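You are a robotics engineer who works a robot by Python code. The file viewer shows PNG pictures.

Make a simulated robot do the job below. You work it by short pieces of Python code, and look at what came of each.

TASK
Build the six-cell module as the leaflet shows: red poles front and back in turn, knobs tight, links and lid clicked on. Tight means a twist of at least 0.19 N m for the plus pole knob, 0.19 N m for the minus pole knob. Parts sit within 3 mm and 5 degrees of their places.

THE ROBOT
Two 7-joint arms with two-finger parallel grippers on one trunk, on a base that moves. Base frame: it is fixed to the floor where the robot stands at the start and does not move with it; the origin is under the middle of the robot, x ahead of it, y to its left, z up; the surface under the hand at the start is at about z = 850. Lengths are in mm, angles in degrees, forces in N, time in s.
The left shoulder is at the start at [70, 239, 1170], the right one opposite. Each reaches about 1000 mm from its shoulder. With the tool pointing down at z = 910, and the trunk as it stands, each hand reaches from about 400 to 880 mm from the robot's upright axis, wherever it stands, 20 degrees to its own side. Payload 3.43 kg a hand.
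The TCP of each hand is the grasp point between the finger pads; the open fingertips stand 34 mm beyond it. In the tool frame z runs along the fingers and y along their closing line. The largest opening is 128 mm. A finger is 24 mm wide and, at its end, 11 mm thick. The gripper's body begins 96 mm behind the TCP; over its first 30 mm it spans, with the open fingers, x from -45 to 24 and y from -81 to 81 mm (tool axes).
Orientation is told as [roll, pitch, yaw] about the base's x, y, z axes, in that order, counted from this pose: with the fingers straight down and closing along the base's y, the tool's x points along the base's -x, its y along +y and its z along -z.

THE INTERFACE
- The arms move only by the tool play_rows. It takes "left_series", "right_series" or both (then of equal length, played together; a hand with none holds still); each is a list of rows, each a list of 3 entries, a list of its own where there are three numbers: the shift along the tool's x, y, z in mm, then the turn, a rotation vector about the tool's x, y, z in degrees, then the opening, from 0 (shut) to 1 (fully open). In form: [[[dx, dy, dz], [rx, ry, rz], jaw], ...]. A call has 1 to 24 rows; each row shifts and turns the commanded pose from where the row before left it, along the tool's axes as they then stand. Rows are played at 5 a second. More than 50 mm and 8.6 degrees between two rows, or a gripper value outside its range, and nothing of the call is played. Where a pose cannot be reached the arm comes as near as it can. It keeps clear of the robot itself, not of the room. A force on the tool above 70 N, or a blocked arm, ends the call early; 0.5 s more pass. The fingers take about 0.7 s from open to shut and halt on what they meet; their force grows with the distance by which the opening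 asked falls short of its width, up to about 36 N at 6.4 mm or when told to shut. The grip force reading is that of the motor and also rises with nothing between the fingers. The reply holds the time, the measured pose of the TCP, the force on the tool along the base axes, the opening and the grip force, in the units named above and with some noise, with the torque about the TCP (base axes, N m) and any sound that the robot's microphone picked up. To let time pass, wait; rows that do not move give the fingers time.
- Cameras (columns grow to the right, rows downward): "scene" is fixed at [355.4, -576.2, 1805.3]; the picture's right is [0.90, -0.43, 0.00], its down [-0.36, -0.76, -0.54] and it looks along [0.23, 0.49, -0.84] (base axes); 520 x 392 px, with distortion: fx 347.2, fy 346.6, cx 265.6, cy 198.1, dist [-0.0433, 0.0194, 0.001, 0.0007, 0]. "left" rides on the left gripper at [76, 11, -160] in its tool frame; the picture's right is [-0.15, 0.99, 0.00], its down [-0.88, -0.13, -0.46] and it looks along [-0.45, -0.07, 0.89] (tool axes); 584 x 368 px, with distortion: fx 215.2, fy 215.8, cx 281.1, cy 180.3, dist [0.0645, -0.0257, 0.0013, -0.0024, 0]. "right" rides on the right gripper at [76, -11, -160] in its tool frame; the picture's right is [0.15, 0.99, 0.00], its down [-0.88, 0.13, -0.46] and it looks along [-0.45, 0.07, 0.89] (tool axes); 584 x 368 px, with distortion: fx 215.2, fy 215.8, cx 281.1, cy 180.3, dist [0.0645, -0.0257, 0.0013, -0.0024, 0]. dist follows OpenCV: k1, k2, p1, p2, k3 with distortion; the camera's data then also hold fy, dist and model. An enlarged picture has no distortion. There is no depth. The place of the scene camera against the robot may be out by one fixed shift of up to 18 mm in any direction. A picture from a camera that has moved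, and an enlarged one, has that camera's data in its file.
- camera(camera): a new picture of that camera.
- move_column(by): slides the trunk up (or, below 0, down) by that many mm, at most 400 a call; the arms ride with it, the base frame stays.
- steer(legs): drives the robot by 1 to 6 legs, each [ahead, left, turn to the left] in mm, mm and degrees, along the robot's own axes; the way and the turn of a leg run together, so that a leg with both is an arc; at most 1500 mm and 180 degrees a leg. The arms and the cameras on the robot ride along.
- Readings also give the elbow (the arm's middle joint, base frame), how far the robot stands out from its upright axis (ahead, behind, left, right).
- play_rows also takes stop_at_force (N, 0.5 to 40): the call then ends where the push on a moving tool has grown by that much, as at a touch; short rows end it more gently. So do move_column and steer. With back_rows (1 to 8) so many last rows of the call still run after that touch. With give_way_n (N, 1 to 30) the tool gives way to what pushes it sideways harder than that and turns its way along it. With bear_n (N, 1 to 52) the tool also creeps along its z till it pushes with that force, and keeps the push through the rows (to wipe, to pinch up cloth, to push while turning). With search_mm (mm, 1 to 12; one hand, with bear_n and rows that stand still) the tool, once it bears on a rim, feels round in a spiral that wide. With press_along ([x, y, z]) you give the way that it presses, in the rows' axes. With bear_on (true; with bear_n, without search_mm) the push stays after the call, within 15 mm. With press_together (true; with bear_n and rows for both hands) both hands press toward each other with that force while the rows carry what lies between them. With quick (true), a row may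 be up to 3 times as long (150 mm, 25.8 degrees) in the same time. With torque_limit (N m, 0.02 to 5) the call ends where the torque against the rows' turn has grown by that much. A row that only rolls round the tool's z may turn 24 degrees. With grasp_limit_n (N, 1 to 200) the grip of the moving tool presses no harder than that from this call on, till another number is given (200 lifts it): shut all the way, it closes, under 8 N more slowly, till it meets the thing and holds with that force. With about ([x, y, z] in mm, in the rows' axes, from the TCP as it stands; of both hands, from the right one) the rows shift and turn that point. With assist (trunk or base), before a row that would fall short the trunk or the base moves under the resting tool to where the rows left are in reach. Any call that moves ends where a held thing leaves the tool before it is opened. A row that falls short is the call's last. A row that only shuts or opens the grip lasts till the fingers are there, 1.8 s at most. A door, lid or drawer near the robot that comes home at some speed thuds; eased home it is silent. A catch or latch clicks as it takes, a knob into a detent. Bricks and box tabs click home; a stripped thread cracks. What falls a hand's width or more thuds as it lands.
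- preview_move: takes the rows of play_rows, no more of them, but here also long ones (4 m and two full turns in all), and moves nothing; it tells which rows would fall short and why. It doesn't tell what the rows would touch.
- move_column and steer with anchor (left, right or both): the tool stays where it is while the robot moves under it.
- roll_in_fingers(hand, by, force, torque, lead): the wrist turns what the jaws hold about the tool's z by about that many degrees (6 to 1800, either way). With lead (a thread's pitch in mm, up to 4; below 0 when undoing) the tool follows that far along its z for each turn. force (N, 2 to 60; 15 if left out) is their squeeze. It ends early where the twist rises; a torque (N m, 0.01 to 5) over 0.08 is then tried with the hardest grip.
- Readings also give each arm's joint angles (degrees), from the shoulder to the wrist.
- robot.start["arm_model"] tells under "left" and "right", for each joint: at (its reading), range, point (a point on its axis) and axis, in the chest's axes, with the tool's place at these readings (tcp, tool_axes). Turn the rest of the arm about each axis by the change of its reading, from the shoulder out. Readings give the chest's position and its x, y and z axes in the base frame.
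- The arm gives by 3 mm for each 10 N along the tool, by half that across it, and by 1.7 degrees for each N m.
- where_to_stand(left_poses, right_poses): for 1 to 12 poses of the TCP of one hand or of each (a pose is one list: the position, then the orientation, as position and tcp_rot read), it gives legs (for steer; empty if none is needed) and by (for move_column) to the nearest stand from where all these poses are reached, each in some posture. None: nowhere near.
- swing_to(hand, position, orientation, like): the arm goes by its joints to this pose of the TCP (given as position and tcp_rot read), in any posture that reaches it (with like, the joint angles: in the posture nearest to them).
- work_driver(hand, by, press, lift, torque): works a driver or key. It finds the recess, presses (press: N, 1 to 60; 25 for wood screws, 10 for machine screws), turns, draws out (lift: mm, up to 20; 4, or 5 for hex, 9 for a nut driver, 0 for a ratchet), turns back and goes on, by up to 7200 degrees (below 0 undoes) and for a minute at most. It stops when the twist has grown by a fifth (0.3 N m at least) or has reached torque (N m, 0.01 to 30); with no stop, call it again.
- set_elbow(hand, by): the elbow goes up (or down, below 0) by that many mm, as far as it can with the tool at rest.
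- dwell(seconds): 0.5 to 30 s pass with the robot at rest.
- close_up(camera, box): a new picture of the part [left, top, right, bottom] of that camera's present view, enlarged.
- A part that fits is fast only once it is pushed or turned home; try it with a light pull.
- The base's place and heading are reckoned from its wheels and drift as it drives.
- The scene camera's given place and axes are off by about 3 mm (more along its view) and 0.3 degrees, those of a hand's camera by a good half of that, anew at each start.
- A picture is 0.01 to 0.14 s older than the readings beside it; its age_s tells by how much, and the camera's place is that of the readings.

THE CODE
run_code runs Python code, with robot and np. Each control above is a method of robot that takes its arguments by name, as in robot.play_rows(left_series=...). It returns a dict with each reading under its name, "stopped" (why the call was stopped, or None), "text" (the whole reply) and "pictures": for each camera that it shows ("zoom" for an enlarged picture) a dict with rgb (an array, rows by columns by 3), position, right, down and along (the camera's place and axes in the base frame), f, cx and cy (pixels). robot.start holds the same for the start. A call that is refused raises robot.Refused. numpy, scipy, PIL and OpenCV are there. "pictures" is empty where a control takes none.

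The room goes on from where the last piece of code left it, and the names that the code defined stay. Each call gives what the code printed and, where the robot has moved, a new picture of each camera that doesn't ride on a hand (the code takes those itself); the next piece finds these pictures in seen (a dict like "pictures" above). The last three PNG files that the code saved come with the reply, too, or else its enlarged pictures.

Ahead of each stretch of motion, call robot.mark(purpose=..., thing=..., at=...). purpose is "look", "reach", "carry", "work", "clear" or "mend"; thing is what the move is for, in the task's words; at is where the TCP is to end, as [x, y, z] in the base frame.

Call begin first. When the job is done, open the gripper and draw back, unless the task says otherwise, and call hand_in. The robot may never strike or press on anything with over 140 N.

Request:
begin()

```text
The code runs in /workdir/runs/start0.
time: 0.0
left_position: [556.8, 435.1, 1133.0]
left_tcp_rot: [0.0, 0.0, 0.0]
left_wrist_force: [1.0, 0.6, -0.3]
left_moment: [0.0, -0.02, 0.05]
left_width: 127.9
left_grip_force: 0.0
left_joint angles: [-29.9, 130.1, 31.3, 97.5, 123.3, -81.0, 26.0]
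left_elbow: [236.0, 555.5, 1408.5]
right_position: [429.0, -103.5, 1178.9]
right_tcp_rot: [0.0, 0.1, 0.0]
right_wrist_force: [-0.1, 0.5, 0.0]
right_moment: [-0.01, 0.0, 0.02]
right_width: 127.9
right_grip_force: 0.1
right_joint angles: [100.7, 26.2, -58.9, 118.9, -62.2, 115.0, -78.3]
right_elbow: [458.2, -403.2, 1260.0]
trunk travel left (down, up): [-650.0, 290.0]
robot x, y, heading: [-0.7, 0.1, -0.1]
stands out: [609.0, 299.0, 644.0, 482.0]
chest position: [3.8, 1.1, 1170.5]
chest axes: [[1.0, 0.0, -0.0037], [0.0, 1.0, -0.001], [0.0037, 0.001, 1.0]]
at 0 s; pictures: scene
```

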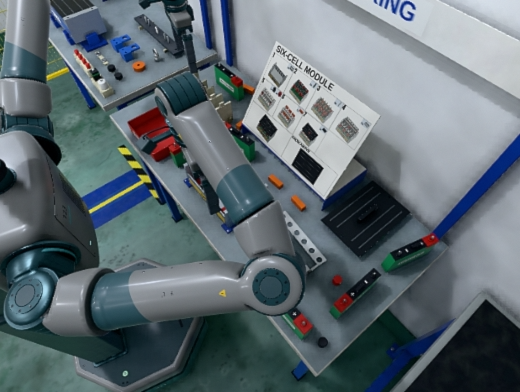

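```python
from PIL import Image
import json
print(robot.start.keys())
print(robot.start['arm_model'])
r=robot.close_up(camera='scene',box=[235,35,385,200])
Image.fromarray(r['pictures']['zoom']['rgb']).save('z1.png')
print({k:v for k,v in r['pictures']['zoom'].items() if k!='rgb'}, r['pictures']['zoom']['rgb'].shape)
for c in ['left','right']:
    r=robot.camera(camera=c)
    p=r['pictures'][c]
    print({k:v for k,v in p.items() if k!='rgb'})
    Image.fromarray(p['rgb']).resize((1168,736),Image.LANCZOS).save(c+'.png')
```

```text
dict_keys(['stopped', 'text', 'time', 'left_position', 'left_tcp_rot', 'left_wrist_force', 'left_moment', 'left_width', 'left_grip_force', 'left_joint angles', 'left_elbow', 'right_position', 'right_tcp_rot', 'right_wrist_force', 'right_moment', 'right_width', 'right_grip_force', 'right_joint angles', 'right_elbow', 'trunk travel left (down, up)', 'robot x, y, heading', 'stands out', 'chest position', 'chest axes', 'pictures', 'arm_model'])
{'left': {'at': [-29.93, 130.12, 31.34, 97.53, 123.26, -80.98, 25.99], 'range': [[-66.0, 170.0], [-23.0, 147.0], [-147.0, 147.0], [2.0, 144.0], [-164.0, 164.0], [-115.0, 115.0], [-172.0, 172.0]], 'point': [[65.7, 162.1, 0.8], [65.7, 238.2, 0.9], [106.7, 336.4, 72.9], [233.1, 554.6, 238.4], [343.2, 531.4, 239.9], [546.7, 432.4, 205.4], [547.1, 432.5, 150.4]], 'axis': [[0.0, -1.0, -0.001], [0.8685, 0.0005, -0.4957], [-0.3194, -0.7641, -0.5604], [0.128, 0.5512, -0.8245], [-0.889, 0.4323, 0.151], [-0.4379, -0.899, -0.0038], [-0.0069, -0.0009, 1.0]], 'slides': [False, False, False, False, False, False, False], 'tcp': [548.3, 432.6, -30.6], 'tool_axes': [[-1.0, -0.0004, -0.0069], [-0.0004, 1.0, 0.0009], [0.0069, 0.0009, -1.0]]}, 'right': {'at': [100.65, 26.19, -58.94, 118.91, -62.24, 115.03, -78.31], 'range': [[-66.0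, 170.0], [-23.0, 147.0], [-147.0, 147.0], [2.0, 144.0], [-164.0, 164.0], [-115.0, 115.0], [-172.0, 172.0]], 'point': [[65.7, -164.5, 0.4], [65.7, -240.7, 0.4], [178.9, -297.4, 22.0], [452.1, -404.7, 91.5], [461.6, -309.8, 151.2], [419.0, -107.1, 248.5], [419.3, -106.9, 193.5]], 'axis': [[0.0, -1.0, -0.001], [0.1885, 0.001, -0.9821], [0.8813, -0.4415, 0.1687], [-0.3851, -0.4638, 0.7979], [-0.1861, 0.8858, 0.4251], [-0.9792, -0.2026, -0.0066], [0.006, 0.0035, -1.0]], 'slides': [False, False, False, False, False, False, False], 'tcp': [420.4, -106.2, 12.5], 'tool_axes': [[-1.0, 0.0001, -0.006], [0.0001, 1.0, 0.0035], [0.006, 0.0035, -1.0]]}}
{'position': array([ 355.4, -576.2, 1805.3]), 'right': array([ 0.9036, -0.4283,  0.    ]), 'down': array([-0.3608, -0.7612, -0.5389]), 'along': array([ 0.2308,  0.487 , -0.8424]), 'f': 811.3, 'cx': 154.9, 'cy': 386.9, 'age_s': 0.066} (392, 520, 3)
{'position': array([ 482. ,  445.9, 1293.8]), 'right': array([ 0.1473,  0.9891, -0.0026]), 'down': array([ 0.8815, -0.13  ,  0.4539]), 'along': array([ 0.4485, -0.0691, -0.8911]), 'f': 215.2, 'cx': 281.1, 'cy': 180.3, 'fy': 215.8, 'dist': array([ 0.0645, -0.0257,  0.0013, -0.0024,  0.    ]), 'model': 'radial', 'age_s': 0.047}
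{'position': array([ 353.8, -115.1, 1336.8]), 'right': array([-0.1472,  0.9891,  0.0023]), 'down': array([0.8812, 0.1301, 0.4546]), 'along': array([ 0.4494,  0.0689, -0.8907]), 'f': 215.2, 'cx': 281.1, 'cy': 180.3, 'fy': 215.8, 'dist': array([ 0.0645, -0.0257,  0.0013, -0.0024,  0.    ]), 'model': 'radial', 'age_s': 0.029}
at 0 s; pictures: z1.png, left.png, right.png
```

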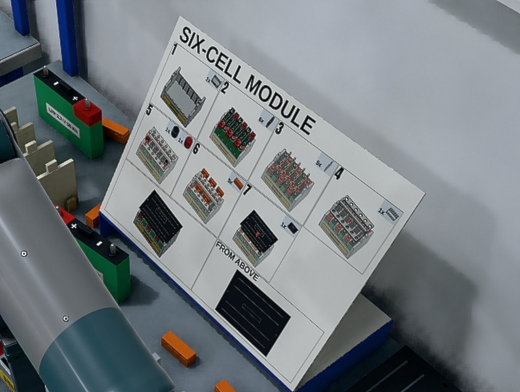

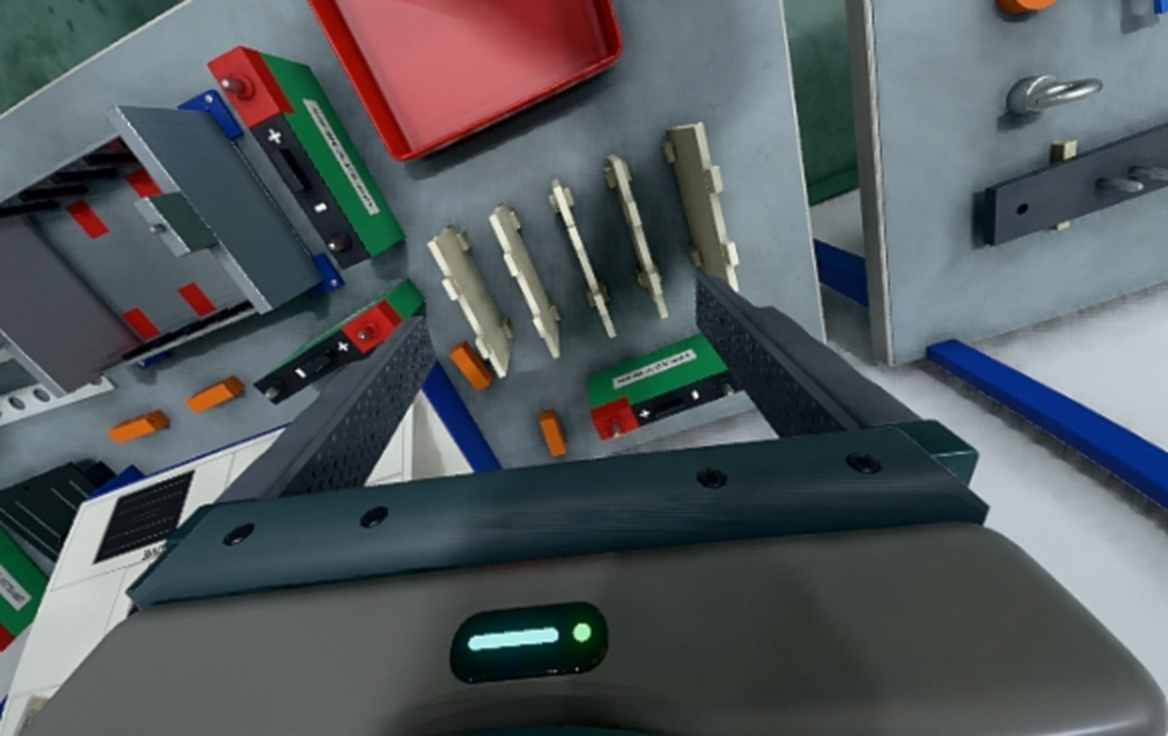

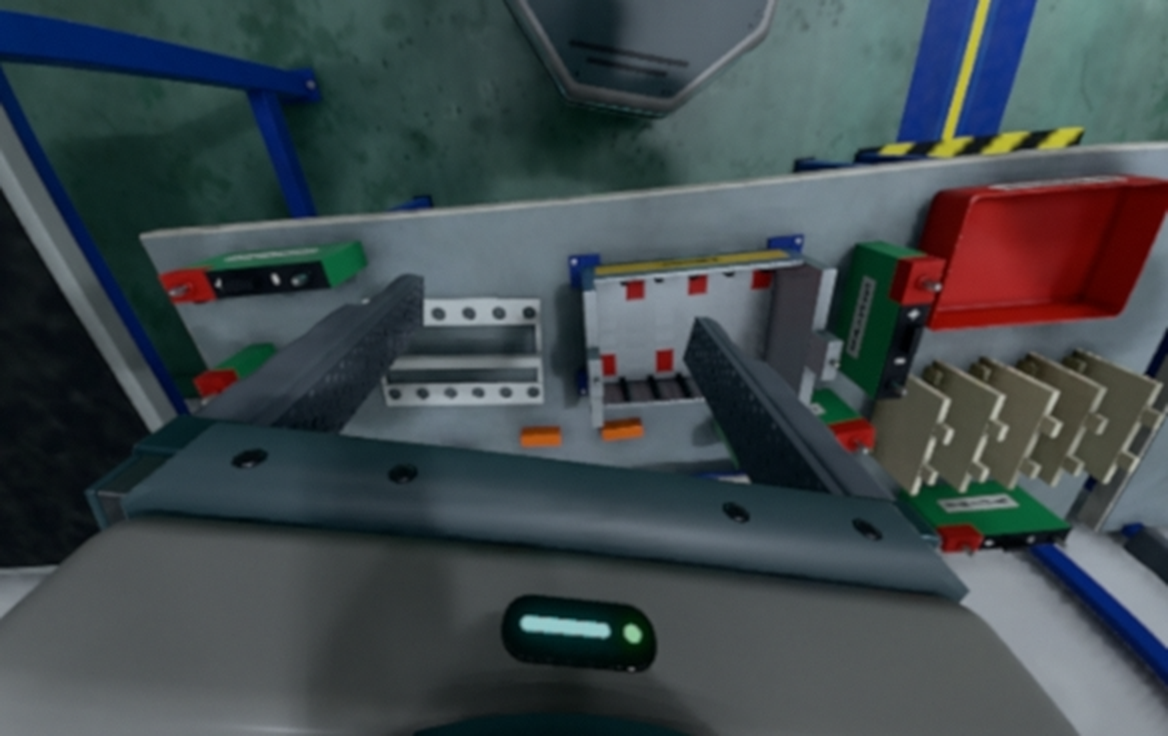

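```python
def zoom(cam,box,name=None,s=2):
    r=robot.close_up(camera=cam,box=box)
    p=r['pictures']['zoom']
    if name:
        im=Image.fromarray(p['rgb']); im.resize((im.width*s,im.height*s),Image.LANCZOS).save(name)
    return p
zoom('scene',[262,55,322,105],'z1.png')
zoom('scene',[300,85,370,145],'z2.png')
zoom('scene',[250,83,310,133],'z3.png');
```

```text
at 0 s; pictures: z1.png, z2.png, z3.png
```

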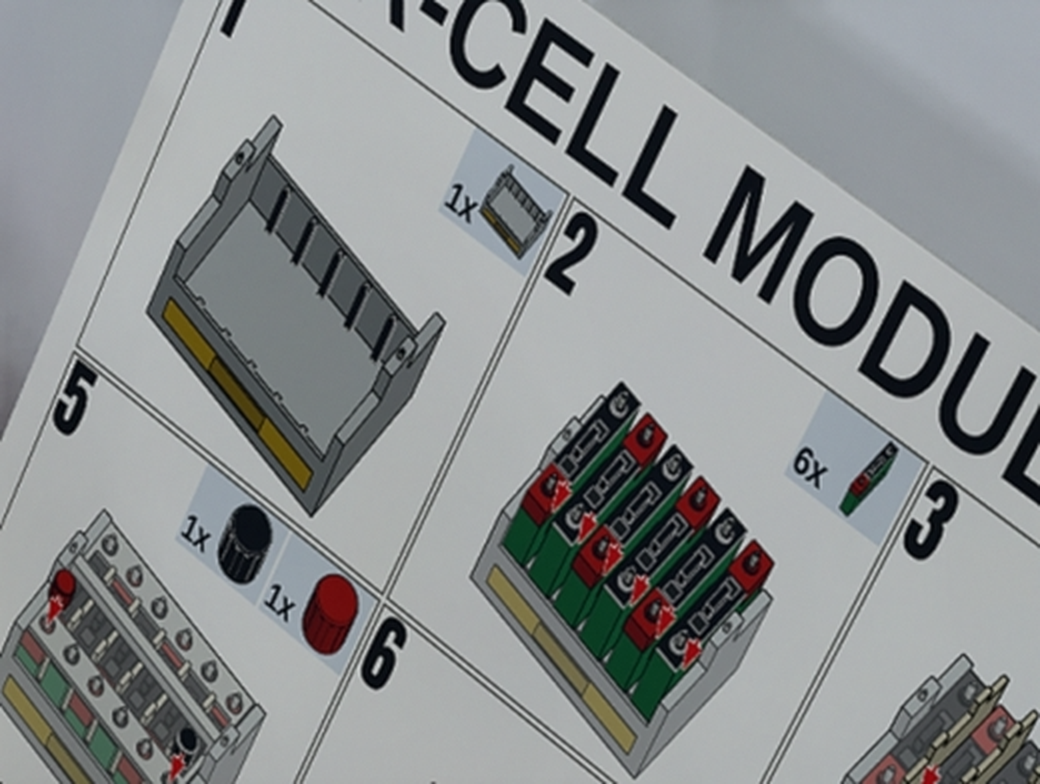

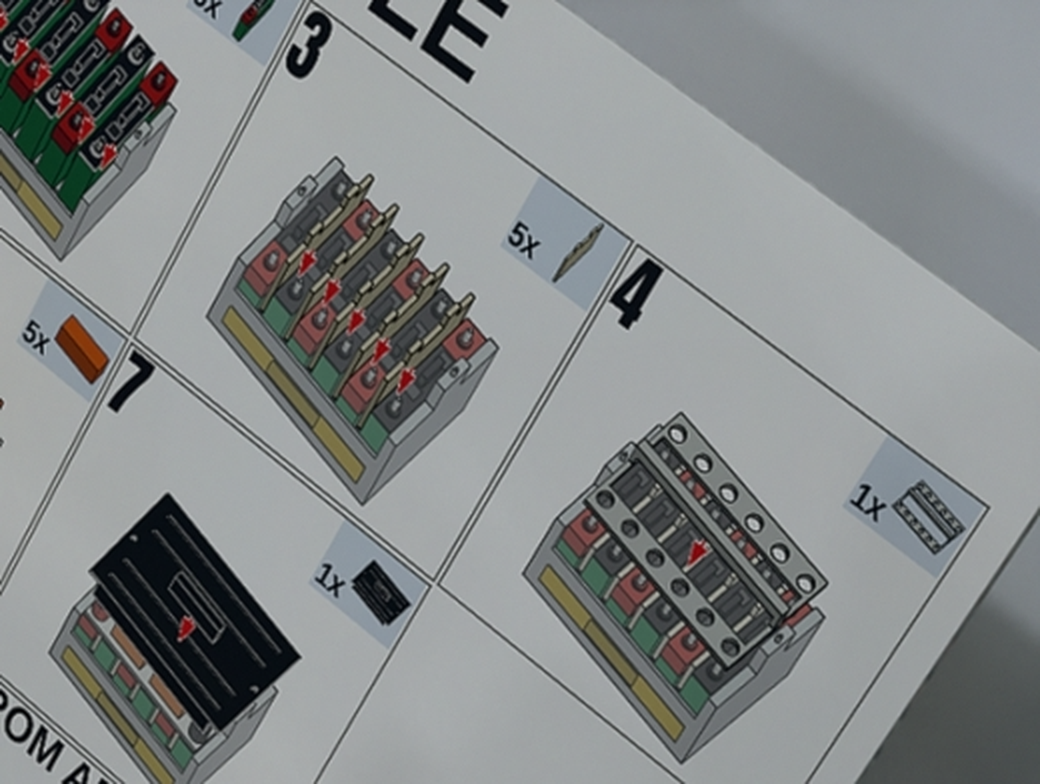

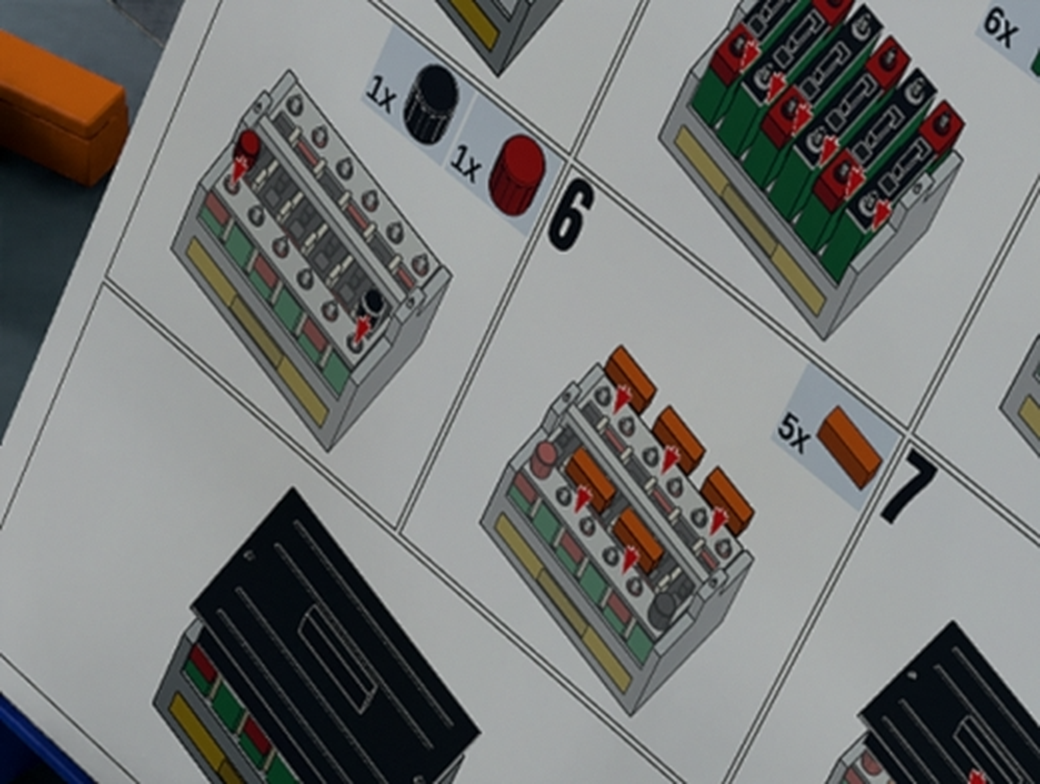

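```python
zoom('scene',[248,105,338,195],'z1.png')
zoom('scene',[315,180,445,280],'z2.png')
zoom('scene',[270,255,400,360],'z3.png');
```

```text
at 0 s; pictures: z1.png, z2.png, z3.png
```

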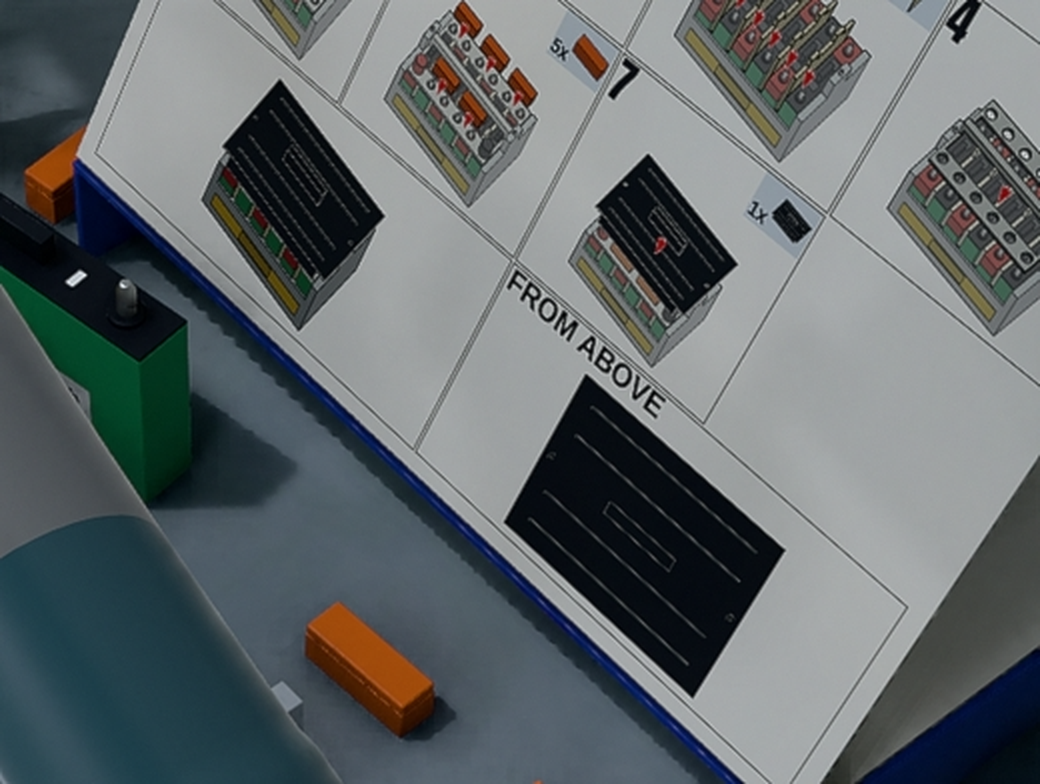

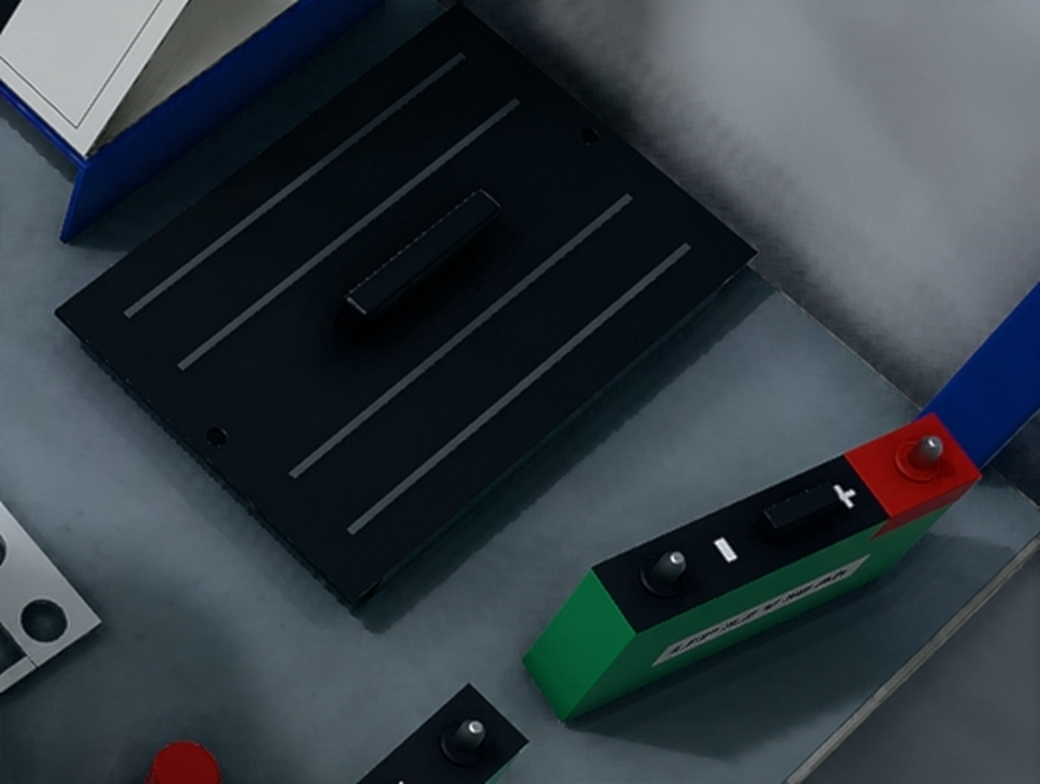

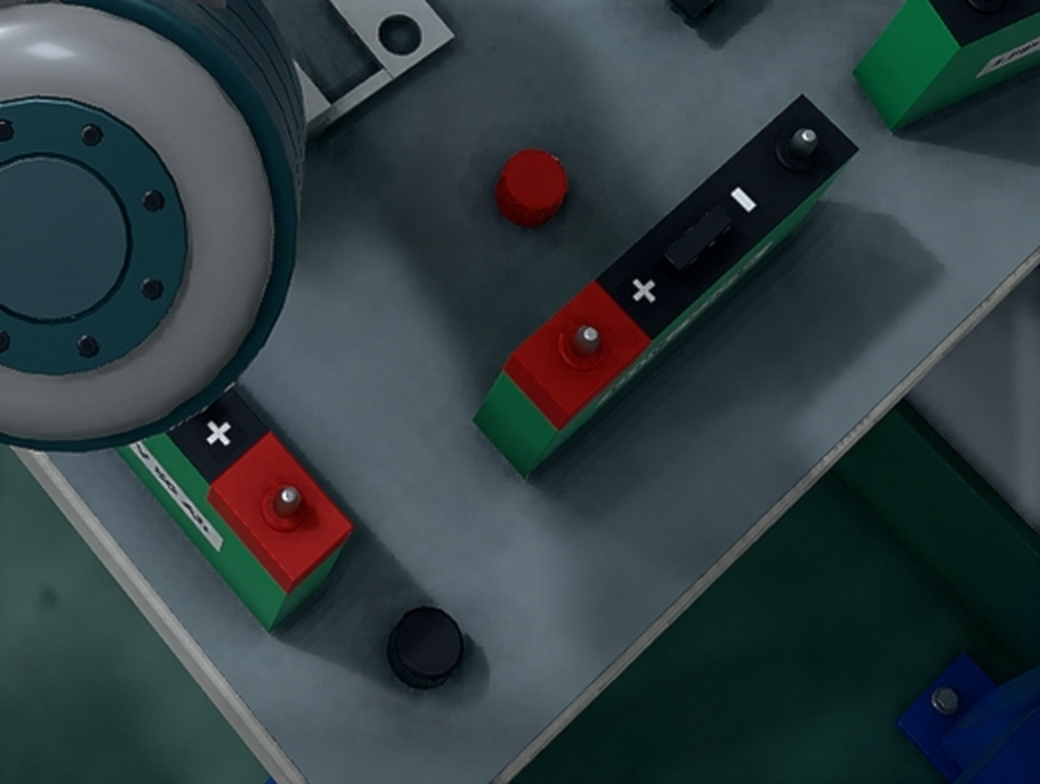

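```python
zoom('scene',[180,50,280,150],'z1.png')
zoom('scene',[110,90,240,240],'z2.png')
zoom('scene',[250,165,350,275],'z3.png');
```

```text
at 0 s; pictures: z1.png, z2.png, z3.png
```

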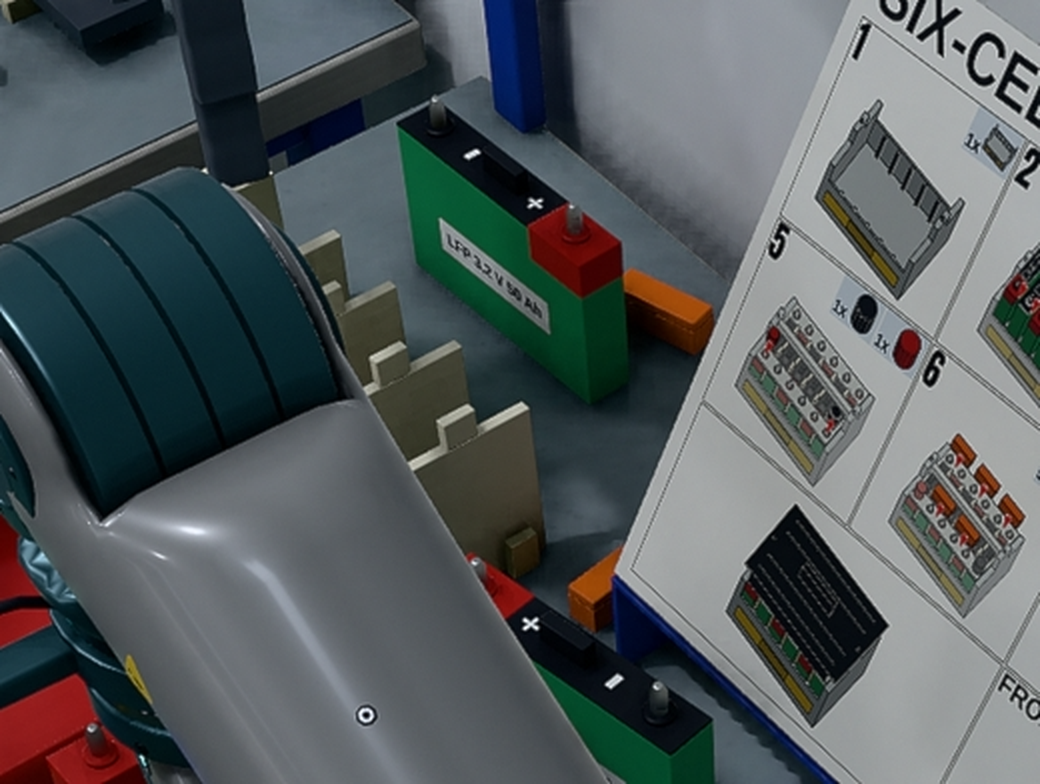

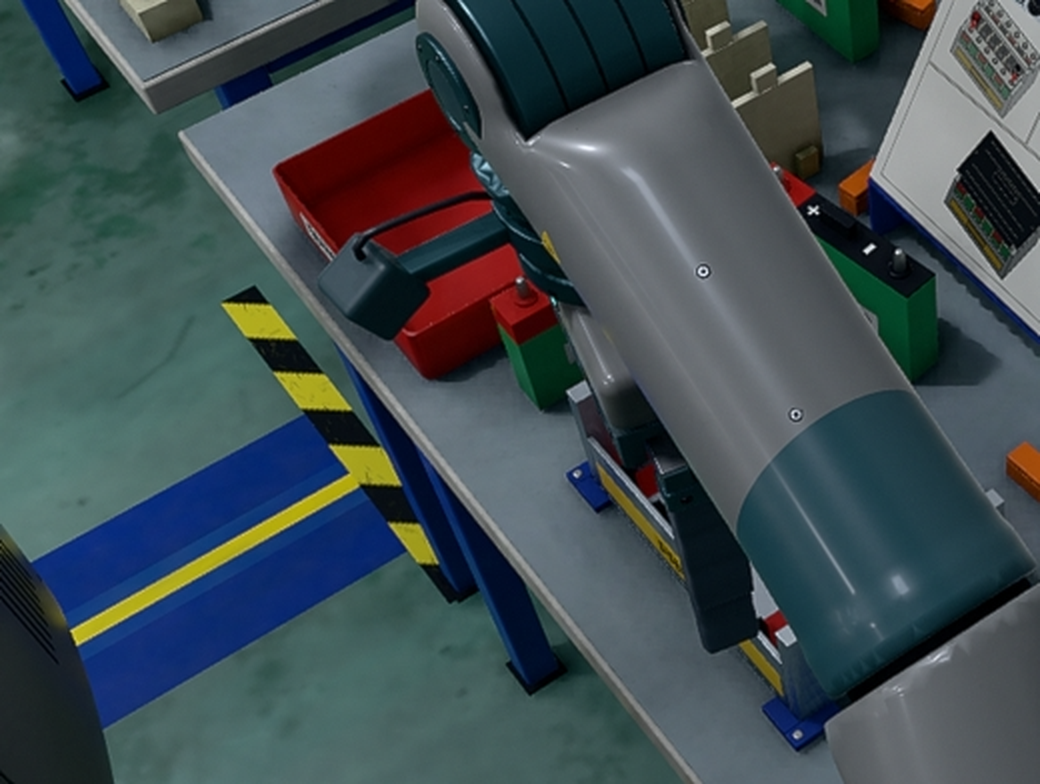

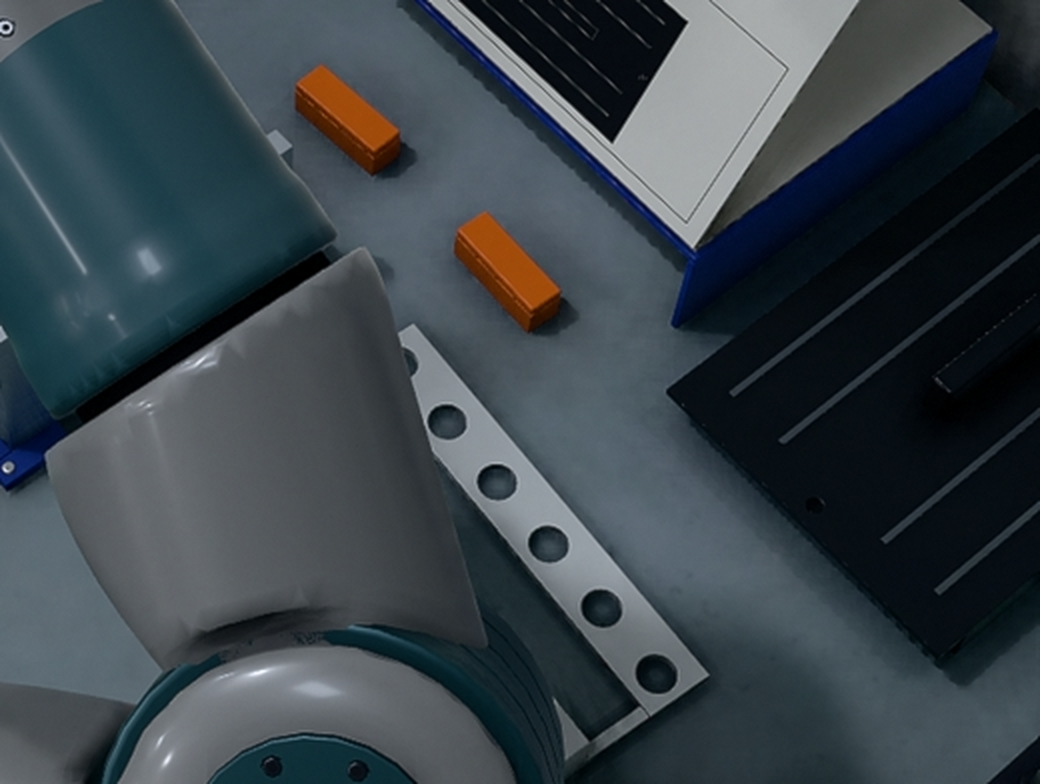

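```python
P={}
P['r_tray']=zoom('right',[275,100,435,230],'z1.png')
P['l_tray']=zoom('left',[0,10,220,230],'z2.png')
P['l_sp']=zoom('left',[195,50,395,240],'z3.png');
print(P['r_tray']['rgb'].shape)
```

```text
(372, 584, 3)
at 0 s; pictures: z1.png, z2.png, z3.png
```

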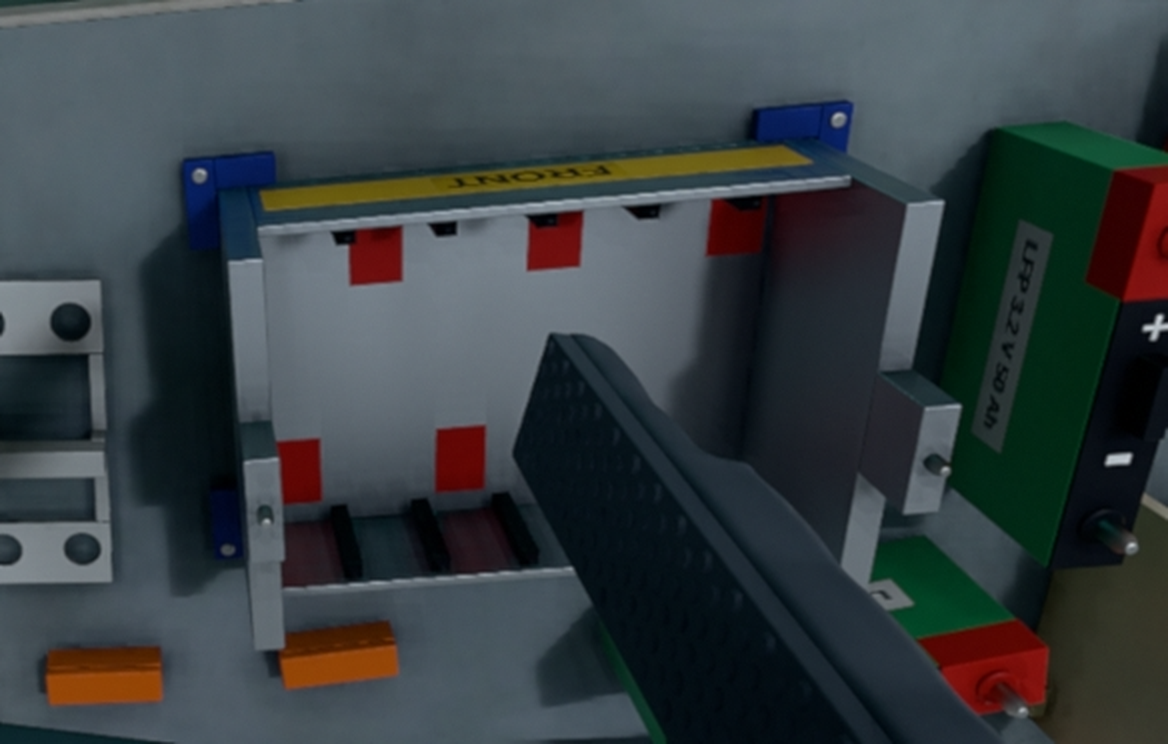

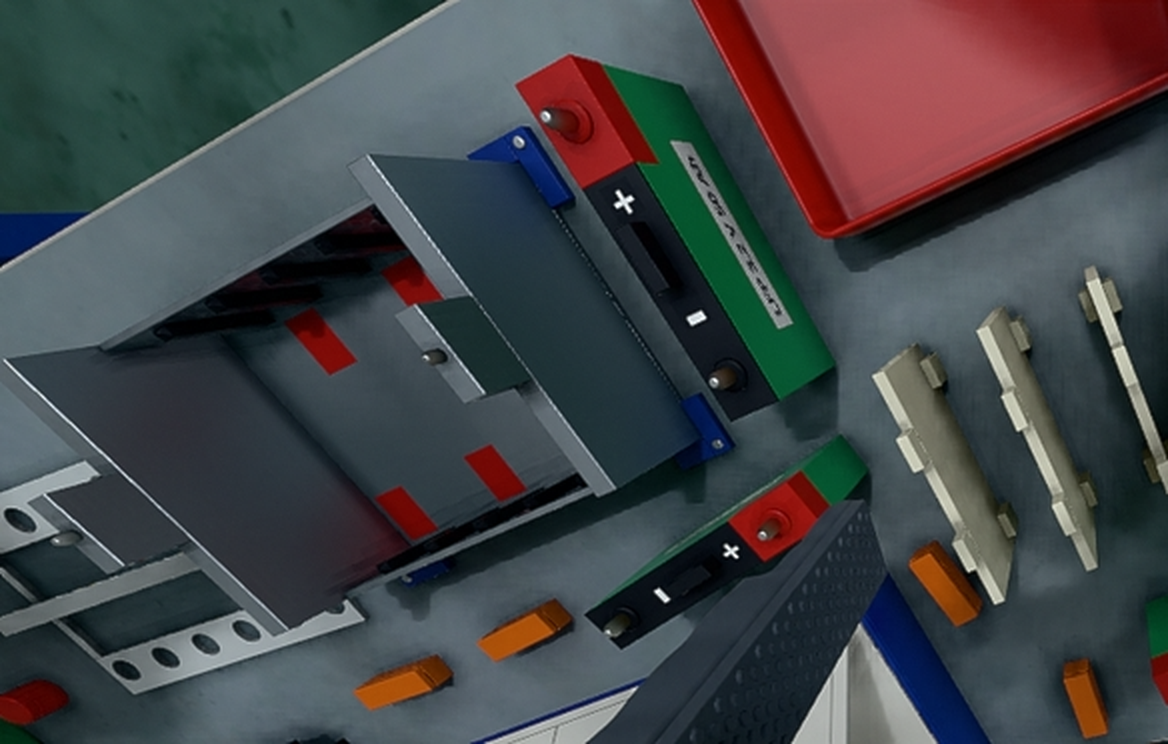

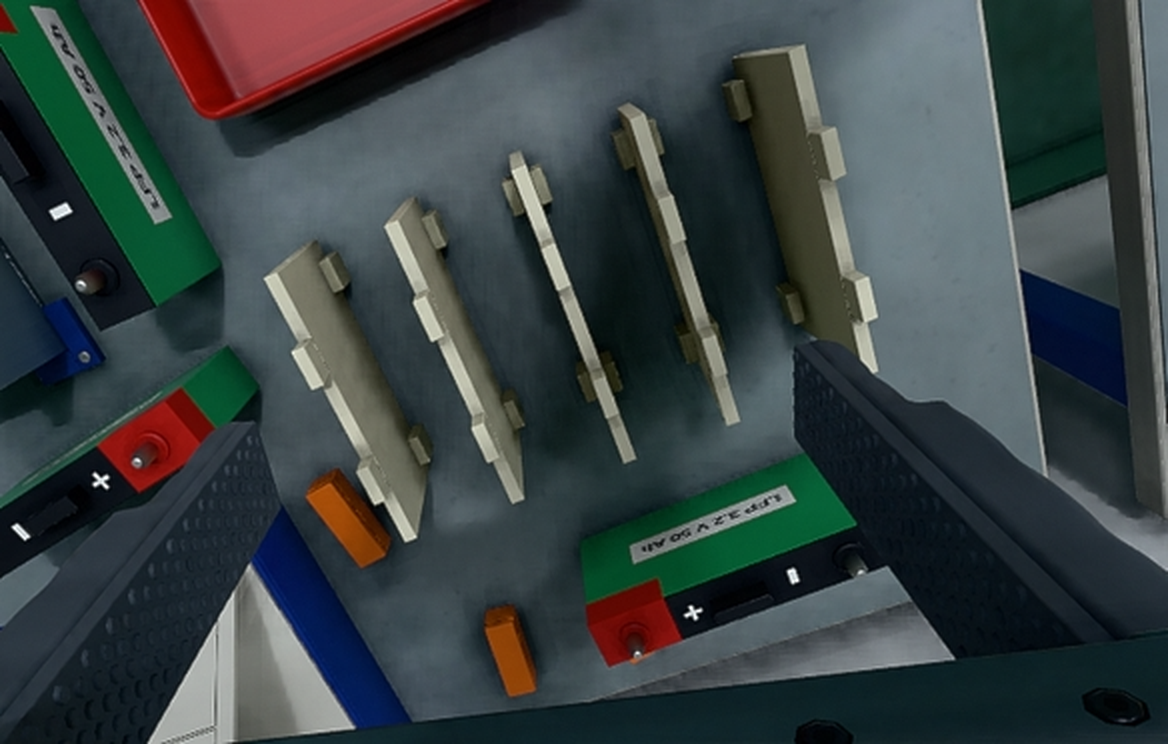

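```python
import cv2
from scipy.spatial.transform import Rotation as Rot
from scipy.optimize import least_squares
np.set_printoptions(precision=1,suppress=True,linewidth=160)
def ray(p,U,V,s=2):
    u=(U+0.5)/s-0.5; v=(V+0.5)/s-0.5
    fy=p.get('fy',p['f'])
    if 'dist' in p and p['dist'] is not None:
        K=np.array([[p['f'],0,p['cx']],[0,fy,p['cy']],[0,0,1.]])
        x,y=cv2.undistortPoints(np.array([[[u,v]]],float),K,np.array(p['dist'],float))[0,0]
    else:
        x=(u-p['cx'])/p['f']; y=(v-p['cy'])/fy
    d=x*np.array(p['right'])+y*np.array(p['down'])+np.array(p['along'])
    return np.array(p['position'],float),d/np.linalg.norm(d)
def onz(p,U,V,z,s=2):
    o,d=ray(p,U,V,s); return o+d*(z-o[2])/d[2]
def tri(*obs):
    A=np.zeros((3,3));b=np.zeros(3);R=[]
    for ob in obs:
        o,d=ray(*ob);M=np.eye(3)-np.outer(d,d);A+=M;b+=M@o;R.append((o,M))
    X=np.linalg.solve(A,b)
    return X,np.array([np.linalg.norm(M@(X-o)) for o,M in R])
def proj(p,X,s=2):
    X=np.atleast_2d(np.array(X,float))-np.array(p['position'])
    z=X@np.array(p['along']);x=X@np.array(p['right'])/z;y=X@np.array(p['down'])/z
    if 'dist' in p and p['dist'] is not None:
        k1,k2,p1,p2,k3=p['dist'];r2=x*x+y*y;g=1+k1*r2+k2*r2*r2+k3*r2**3
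        x,y=x*g+2*p1*x*y+p2*(r2+2*x*x),y*g+p1*(r2+2*y*y)+2*p2*x*y
    u=p['f']*x+p['cx'];v=p.get('fy',p['f'])*y+p['cy']
    return np.stack([(u+.5)*s-.5,(v+.5)*s-.5],-1)
a,b=P['r_tray'],P['l_tray']
for n,o1,o2 in [('screw FL',(838,120),(519,143)),('pin L tip',(945,470),(426,358)),('pin R tip',(265,519),(54,540)),('wallL front out',(943,202),(367,155)),('wallL front in',(909,203),(349,166)),('wallR front in',(262,260),(5,359)),('A minus tip',(1131,547),(715,383)),('B plus tip',(1022,711),(763,535)),('wallR back in',(284,648),(288,629)),('blk L',(960,404),(415,305)),('mark3 corner',(582,266),(356,361)),('mark3 corner2',(527,270),(332,375))]:
    print(n,*tri((a,*o1),(b,*o2)))
```

```text
screw FL [414.  153.8 857.2] [0.9 0.9]
pin L tip [499.3 161.2 982.2] [0.5 0.5]
pin R tip [549.3 -52.6 983.5] [0.2 0.2]
wallL front out [422.6 148.3 944.7] [0.9 0.9]
wallL front in [424.9 138.  944. ] [0.7 0.7]
wallR front in [473.4 -64.6 945.8] [0.7 0.7]
A minus tip [530.  260.8 956. ] [0.3 0.3]
B plus tip [605.1 255.8 955.9] [0.2 0.2]
wallR back in [624.6 -28.3 945.6] [0.1 0.1]
blk L [479.3 161.6 974.6] [0.3 0.3]
mark3 corner [486.4  55.8 901.6] [13.2 13.2]
mark3 corner2 [491.4  37.1 899.5] [13.1 13.1]
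at 0 s; pictures: none, as the robot has not moved
```

```python
P['r_A']=zoom('right',[400,110,500,210],'z1.png')
P['l_A']=zoom('left',[90,15,220,145],'z2.png')
P['r_tray2']=zoom('right',[280,125,370,220],'z3.png')
```

```text
at 0 s; pictures: z1.png, z2.png, z3.png
```

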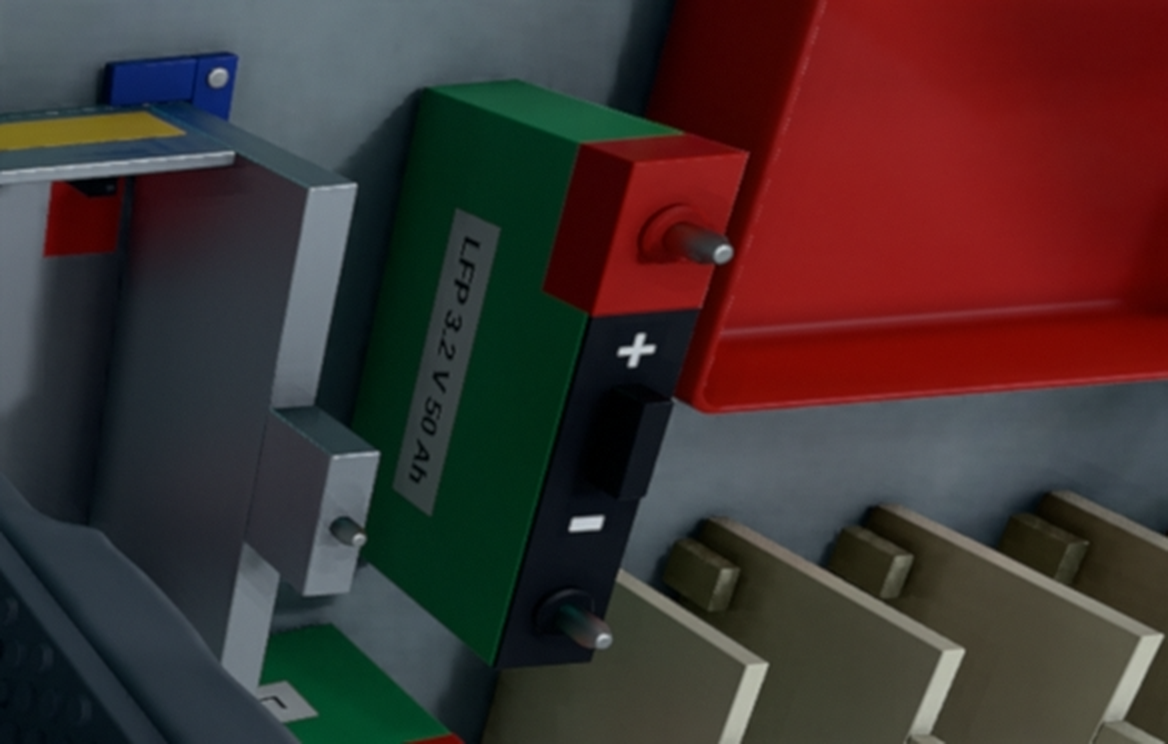

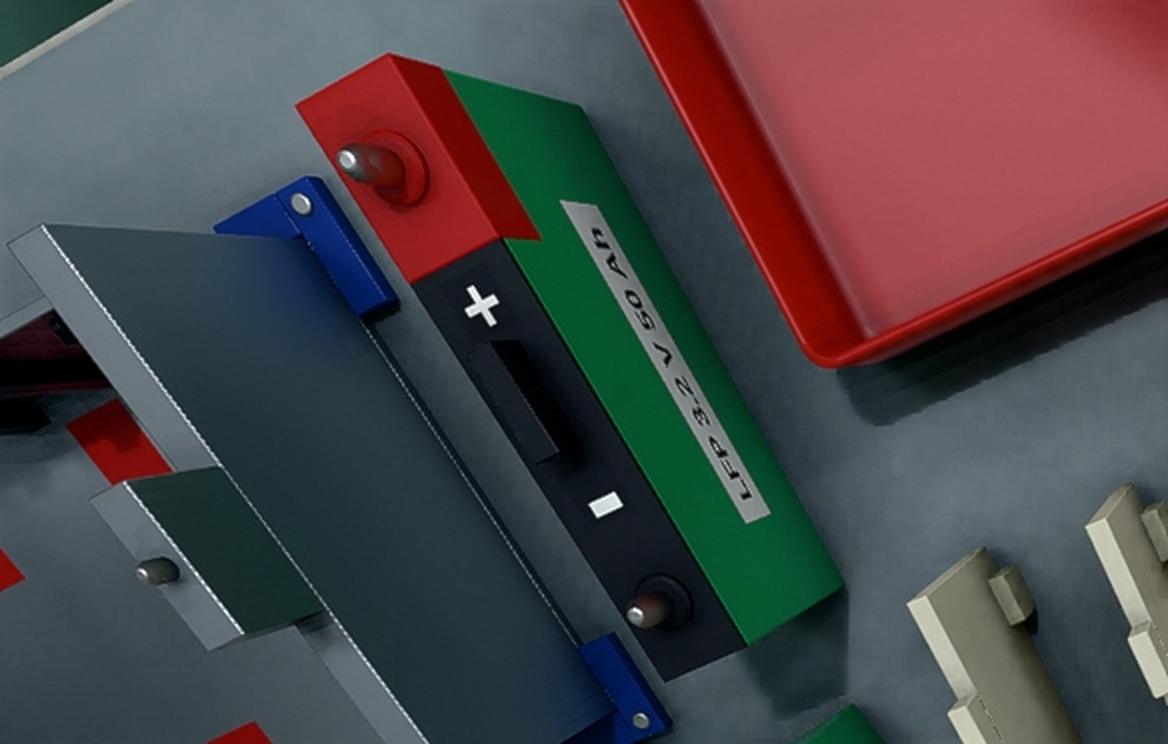

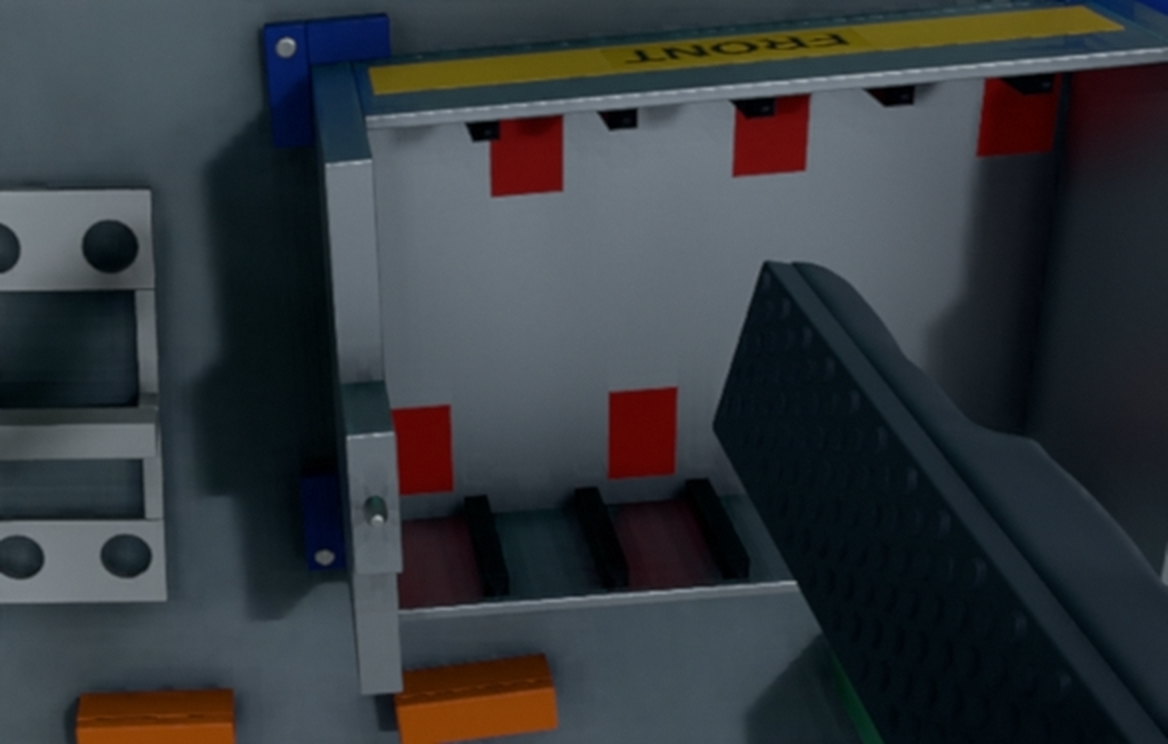

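```python
a,b=P['r_A'],P['l_A']
res={}
for n,o1,o2 in [('plus tip',(721,254),(347,159)),('minus tip',(603,640),(636,615)),('top f R',(632,166),(296,105)),('top f L',(747,153),(388,54)),('top b R',(495,668),(666,681)),('top b L',(592,660),(749,645)),('plus sign',(636,350),(481,305)),('minus sign',(585,523),(604,504)),('rib f L',(672,400),(493,342)),('rib f R',(643,404),(468,355)),('rib b L',(646,497),(560,452)),('rib b R',(619,500),(538,463)),('pinL',(357,540),(142,572)),('blk f out',(379,451),(126,481)),('blk f in',(332,455),(90,498)),('blk b out',(349,593),(244,635)),('blk b in',(304,595),(208,651)),('wall f out',(356,184),(43,224)),('wall f in',(309,188),(8,245))]:
    X,e=tri((a,*o1),(b,*o2));res[n]=X;print(n,X,e)
print(onz(b,843,585,850),onz(b,582,106,850),onz(a,424,89,850),onz(a,517,80,850))
for k in [('plus tip','minus tip'),('top f R','top f L'),('top b R','top b L'),('top f R','top b R'),('top f L','top b L'),('rib f L','rib b L'),('rib f L','rib f R')]:
    d=res[k[1]]-res[k[0]];print(k,np.linalg.norm(d),np.degrees(np.arctan2(d[1],d[0])))
```

```text
plus tip [423.2 235.  956.6] [1.2 1.2]
minus tip [529.9 260.6 956.4] [0.5 0.5]
top f R [408.4 217.5 939.3] [1.5 1.5]
top f L [401.8 243.6 939.3] [1. 1.]
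top b R [551.5 252.2 938.5] [0.5 0.5]
top b L [545.1 278.9 938.1] [0.5 0.5]
plus sign [453.9 242.4 939.5] [0.9 0.9]
minus sign [503.3 254.  939.4] [0.7 0.7]
rib f L [462.7 248.2 950.8] [0.7 0.7]
rib f R [464.6 241.1 951.1] [0.8 0.8]
rib b L [489.1 254.7 951.8] [0.8 0.8]
rib b R [490.8 248.1 951.8] [0.9 0.9]
pinL [499.5 161.1 982.2] [0.9 0.9]
blk f out [479.3 162.1 974.3] [0.5 0.5]
blk f in [481.8 151.2 974.3] [0.7 0.7]
blk b out [517.6 171.3 974.9] [0.6 0.6]
blk b in [520.  160.2 974.9] [0.5 0.5]
wall f out [422.3 148.5 944.3] [0.9 0.9]
wall f in [425.1 137.5 944.3] [0.8 0.8]
[545.1 276.7 850. ] [400.7 243.4 850. ] [410.  219.2 850. ] [403.5 245.2 850. ]
('plus tip', 'minus tip') 109.80033989056994 13.522523333695233
('top f R', 'top f L') 27.01161366073073 104.2183660501157
('top b R', 'top b L') 27.454995543256494 103.3616342513176
('top f R', 'top b R') 147.1905330735717 13.637459697179404
('top f L', 'top b L') 147.6002366715117 13.808767439482606
('rib f L', 'rib b L') 27.183245807935975 13.717936367569575
('rib f L', 'rib f R') 7.398014760826477 -74.87784881614849
at 0 s; pictures: none, as the robot has not moved
```

```python
def Rtool(rpy):
    return Rot.from_euler('xyz',rpy,degrees=True).as_matrix()@np.diag([-1.,1,-1])
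S=robot.start
Rr=Rtool(S['right_tcp_rot']);pr=np.array(S['right_position'])
p=P['r_tray2']
def onplane(p,U,V,p0,n,s=2):
    o,d=ray(p,U,V,s);return o+d*((p0-o)@n)/(d@n)
for uv in [(765,262),(800,262),(830,270),(865,305),(910,362),(975,425),(1035,440),(1100,495),(1165,570),(900,445),(1050,640)]:
    X=onplane(p,*uv,pr+Rr[:,0]*12,Rr[:,0]);print(uv,Rr.T@(X-pr))
X=onplane(p,714,428,pr+Rr[:,1]*64,Rr[:,1]);print(Rr.T@(X-pr))
X=onplane(p,765,262,pr+Rr[:,1]*64,Rr[:,1]);print(Rr.T@(X-pr))
th=np.radians(13.45);eu=np.array([np.cos(th),np.sin(th),0]);ev=np.array([-np.sin(th),np.cos(th),0]);C0=np.array([524.4,54.2,0])
def T(X):
    X=np.array(X)-C0;return np.array([X@eu,X@ev,X[2]])
a,b=P['r_tray'],P['l_tray']
print('front wall top',*tri((a,258,229),(b,101,349)))
for n,o1,o2 in [('m6',(321,501),(412,540)),('m6b',(320,439),(399,486)),('m4',(485,488),(527,491)),('m4b',(484,426),(490,446)),('m4c',(436,430),(466,458)),('m5',(402,281),(356,361)),('m5b',(350,285),(332,375))]:
    X,e=tri((a,*o1),(b,*o2));print(n,T(X),e)
for k in res: print(k,T(res[k]))
```

```text
(765, 262) [12.  60.9 30. ]
(800, 262) [12.  65.8 31.8]
(830, 270) [12.  69.  30.5]
(865, 305) [12.  69.8 20. ]
(910, 362) [12.  69.4  4.4]
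(975, 425) [12.  70.7 -9.9]
(1035, 440) [ 12.   76.1 -11.6]
(1100, 495) [ 12.   77.8 -22.1]
(1165, 570) [ 12.   77.3 -35.2]
(900, 445) [ 12.   60.6 -17. ]
(1050, 640) [ 12.   60.8 -49.3]
[-13.8  64.   37.8]
[ 9.3 64.  37.9]
front wall top [474.3 -63.7 910.6] [0.2 0.2]
m6 [ 62.1 -81.3 869.4] [3.6 3.6]
m6b [ 34.5 -78.3 856.5] [0.5 0.5]
m4 [ 66.4  -6.7 855.3] [0.3 0.3]
m4b [ 35.3  -7.9 855.2] [0.3 0.3]
m4c [ 35.8 -28.1 854.2] [0.4 0.4]
m5 [-33.5 -42.9 855.8] [0.5 0.5]
m5b [-33.1 -63.8 854.4] [0.4 0.4]
plus tip [-56.4 199.4 956.6]
minus tip [ 53.4 199.5 956.4]
top f R [-74.8 185.8 939.3]
top f L [-75.2 212.8 939.3]
top b R [ 72.4 186.2 938.5]
top b L [ 72.4 213.7 938.1]
plus sign [-24.8 199.4 939.5]
minus sign [ 26.  199.3 939.4]
rib f L [-14.9 203.1 950.8]
rib f R [-14.7 195.7 951.1]
rib b L [ 12.3 203.2 951.8]
rib b R [ 12.4 196.3 951.8]
pinL [  0.6 109.7 982.2]
blk f out [-18.8 115.4 974.3]
blk f in [-18.9 104.3 974.3]
blk b out [ 20.7 115.5 974.9]
blk b in [ 20.4 104.1 974.9]
wall f out [-77.3 115.5 944.3]
wall f in [-77.2 104.1 944.3]
at 0 s; pictures: none, as the robot has not moved
```

```python
P['s_left']=zoom('scene',[195,55,280,165],'z1.png')
P['l_B']=zoom('left',[110,130,260,215],'z2.png')
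P['l_C']=zoom('left',[260,160,385,240],'z3.png')
```

```text
at 0 s; pictures: z1.png, z2.png, z3.png
```

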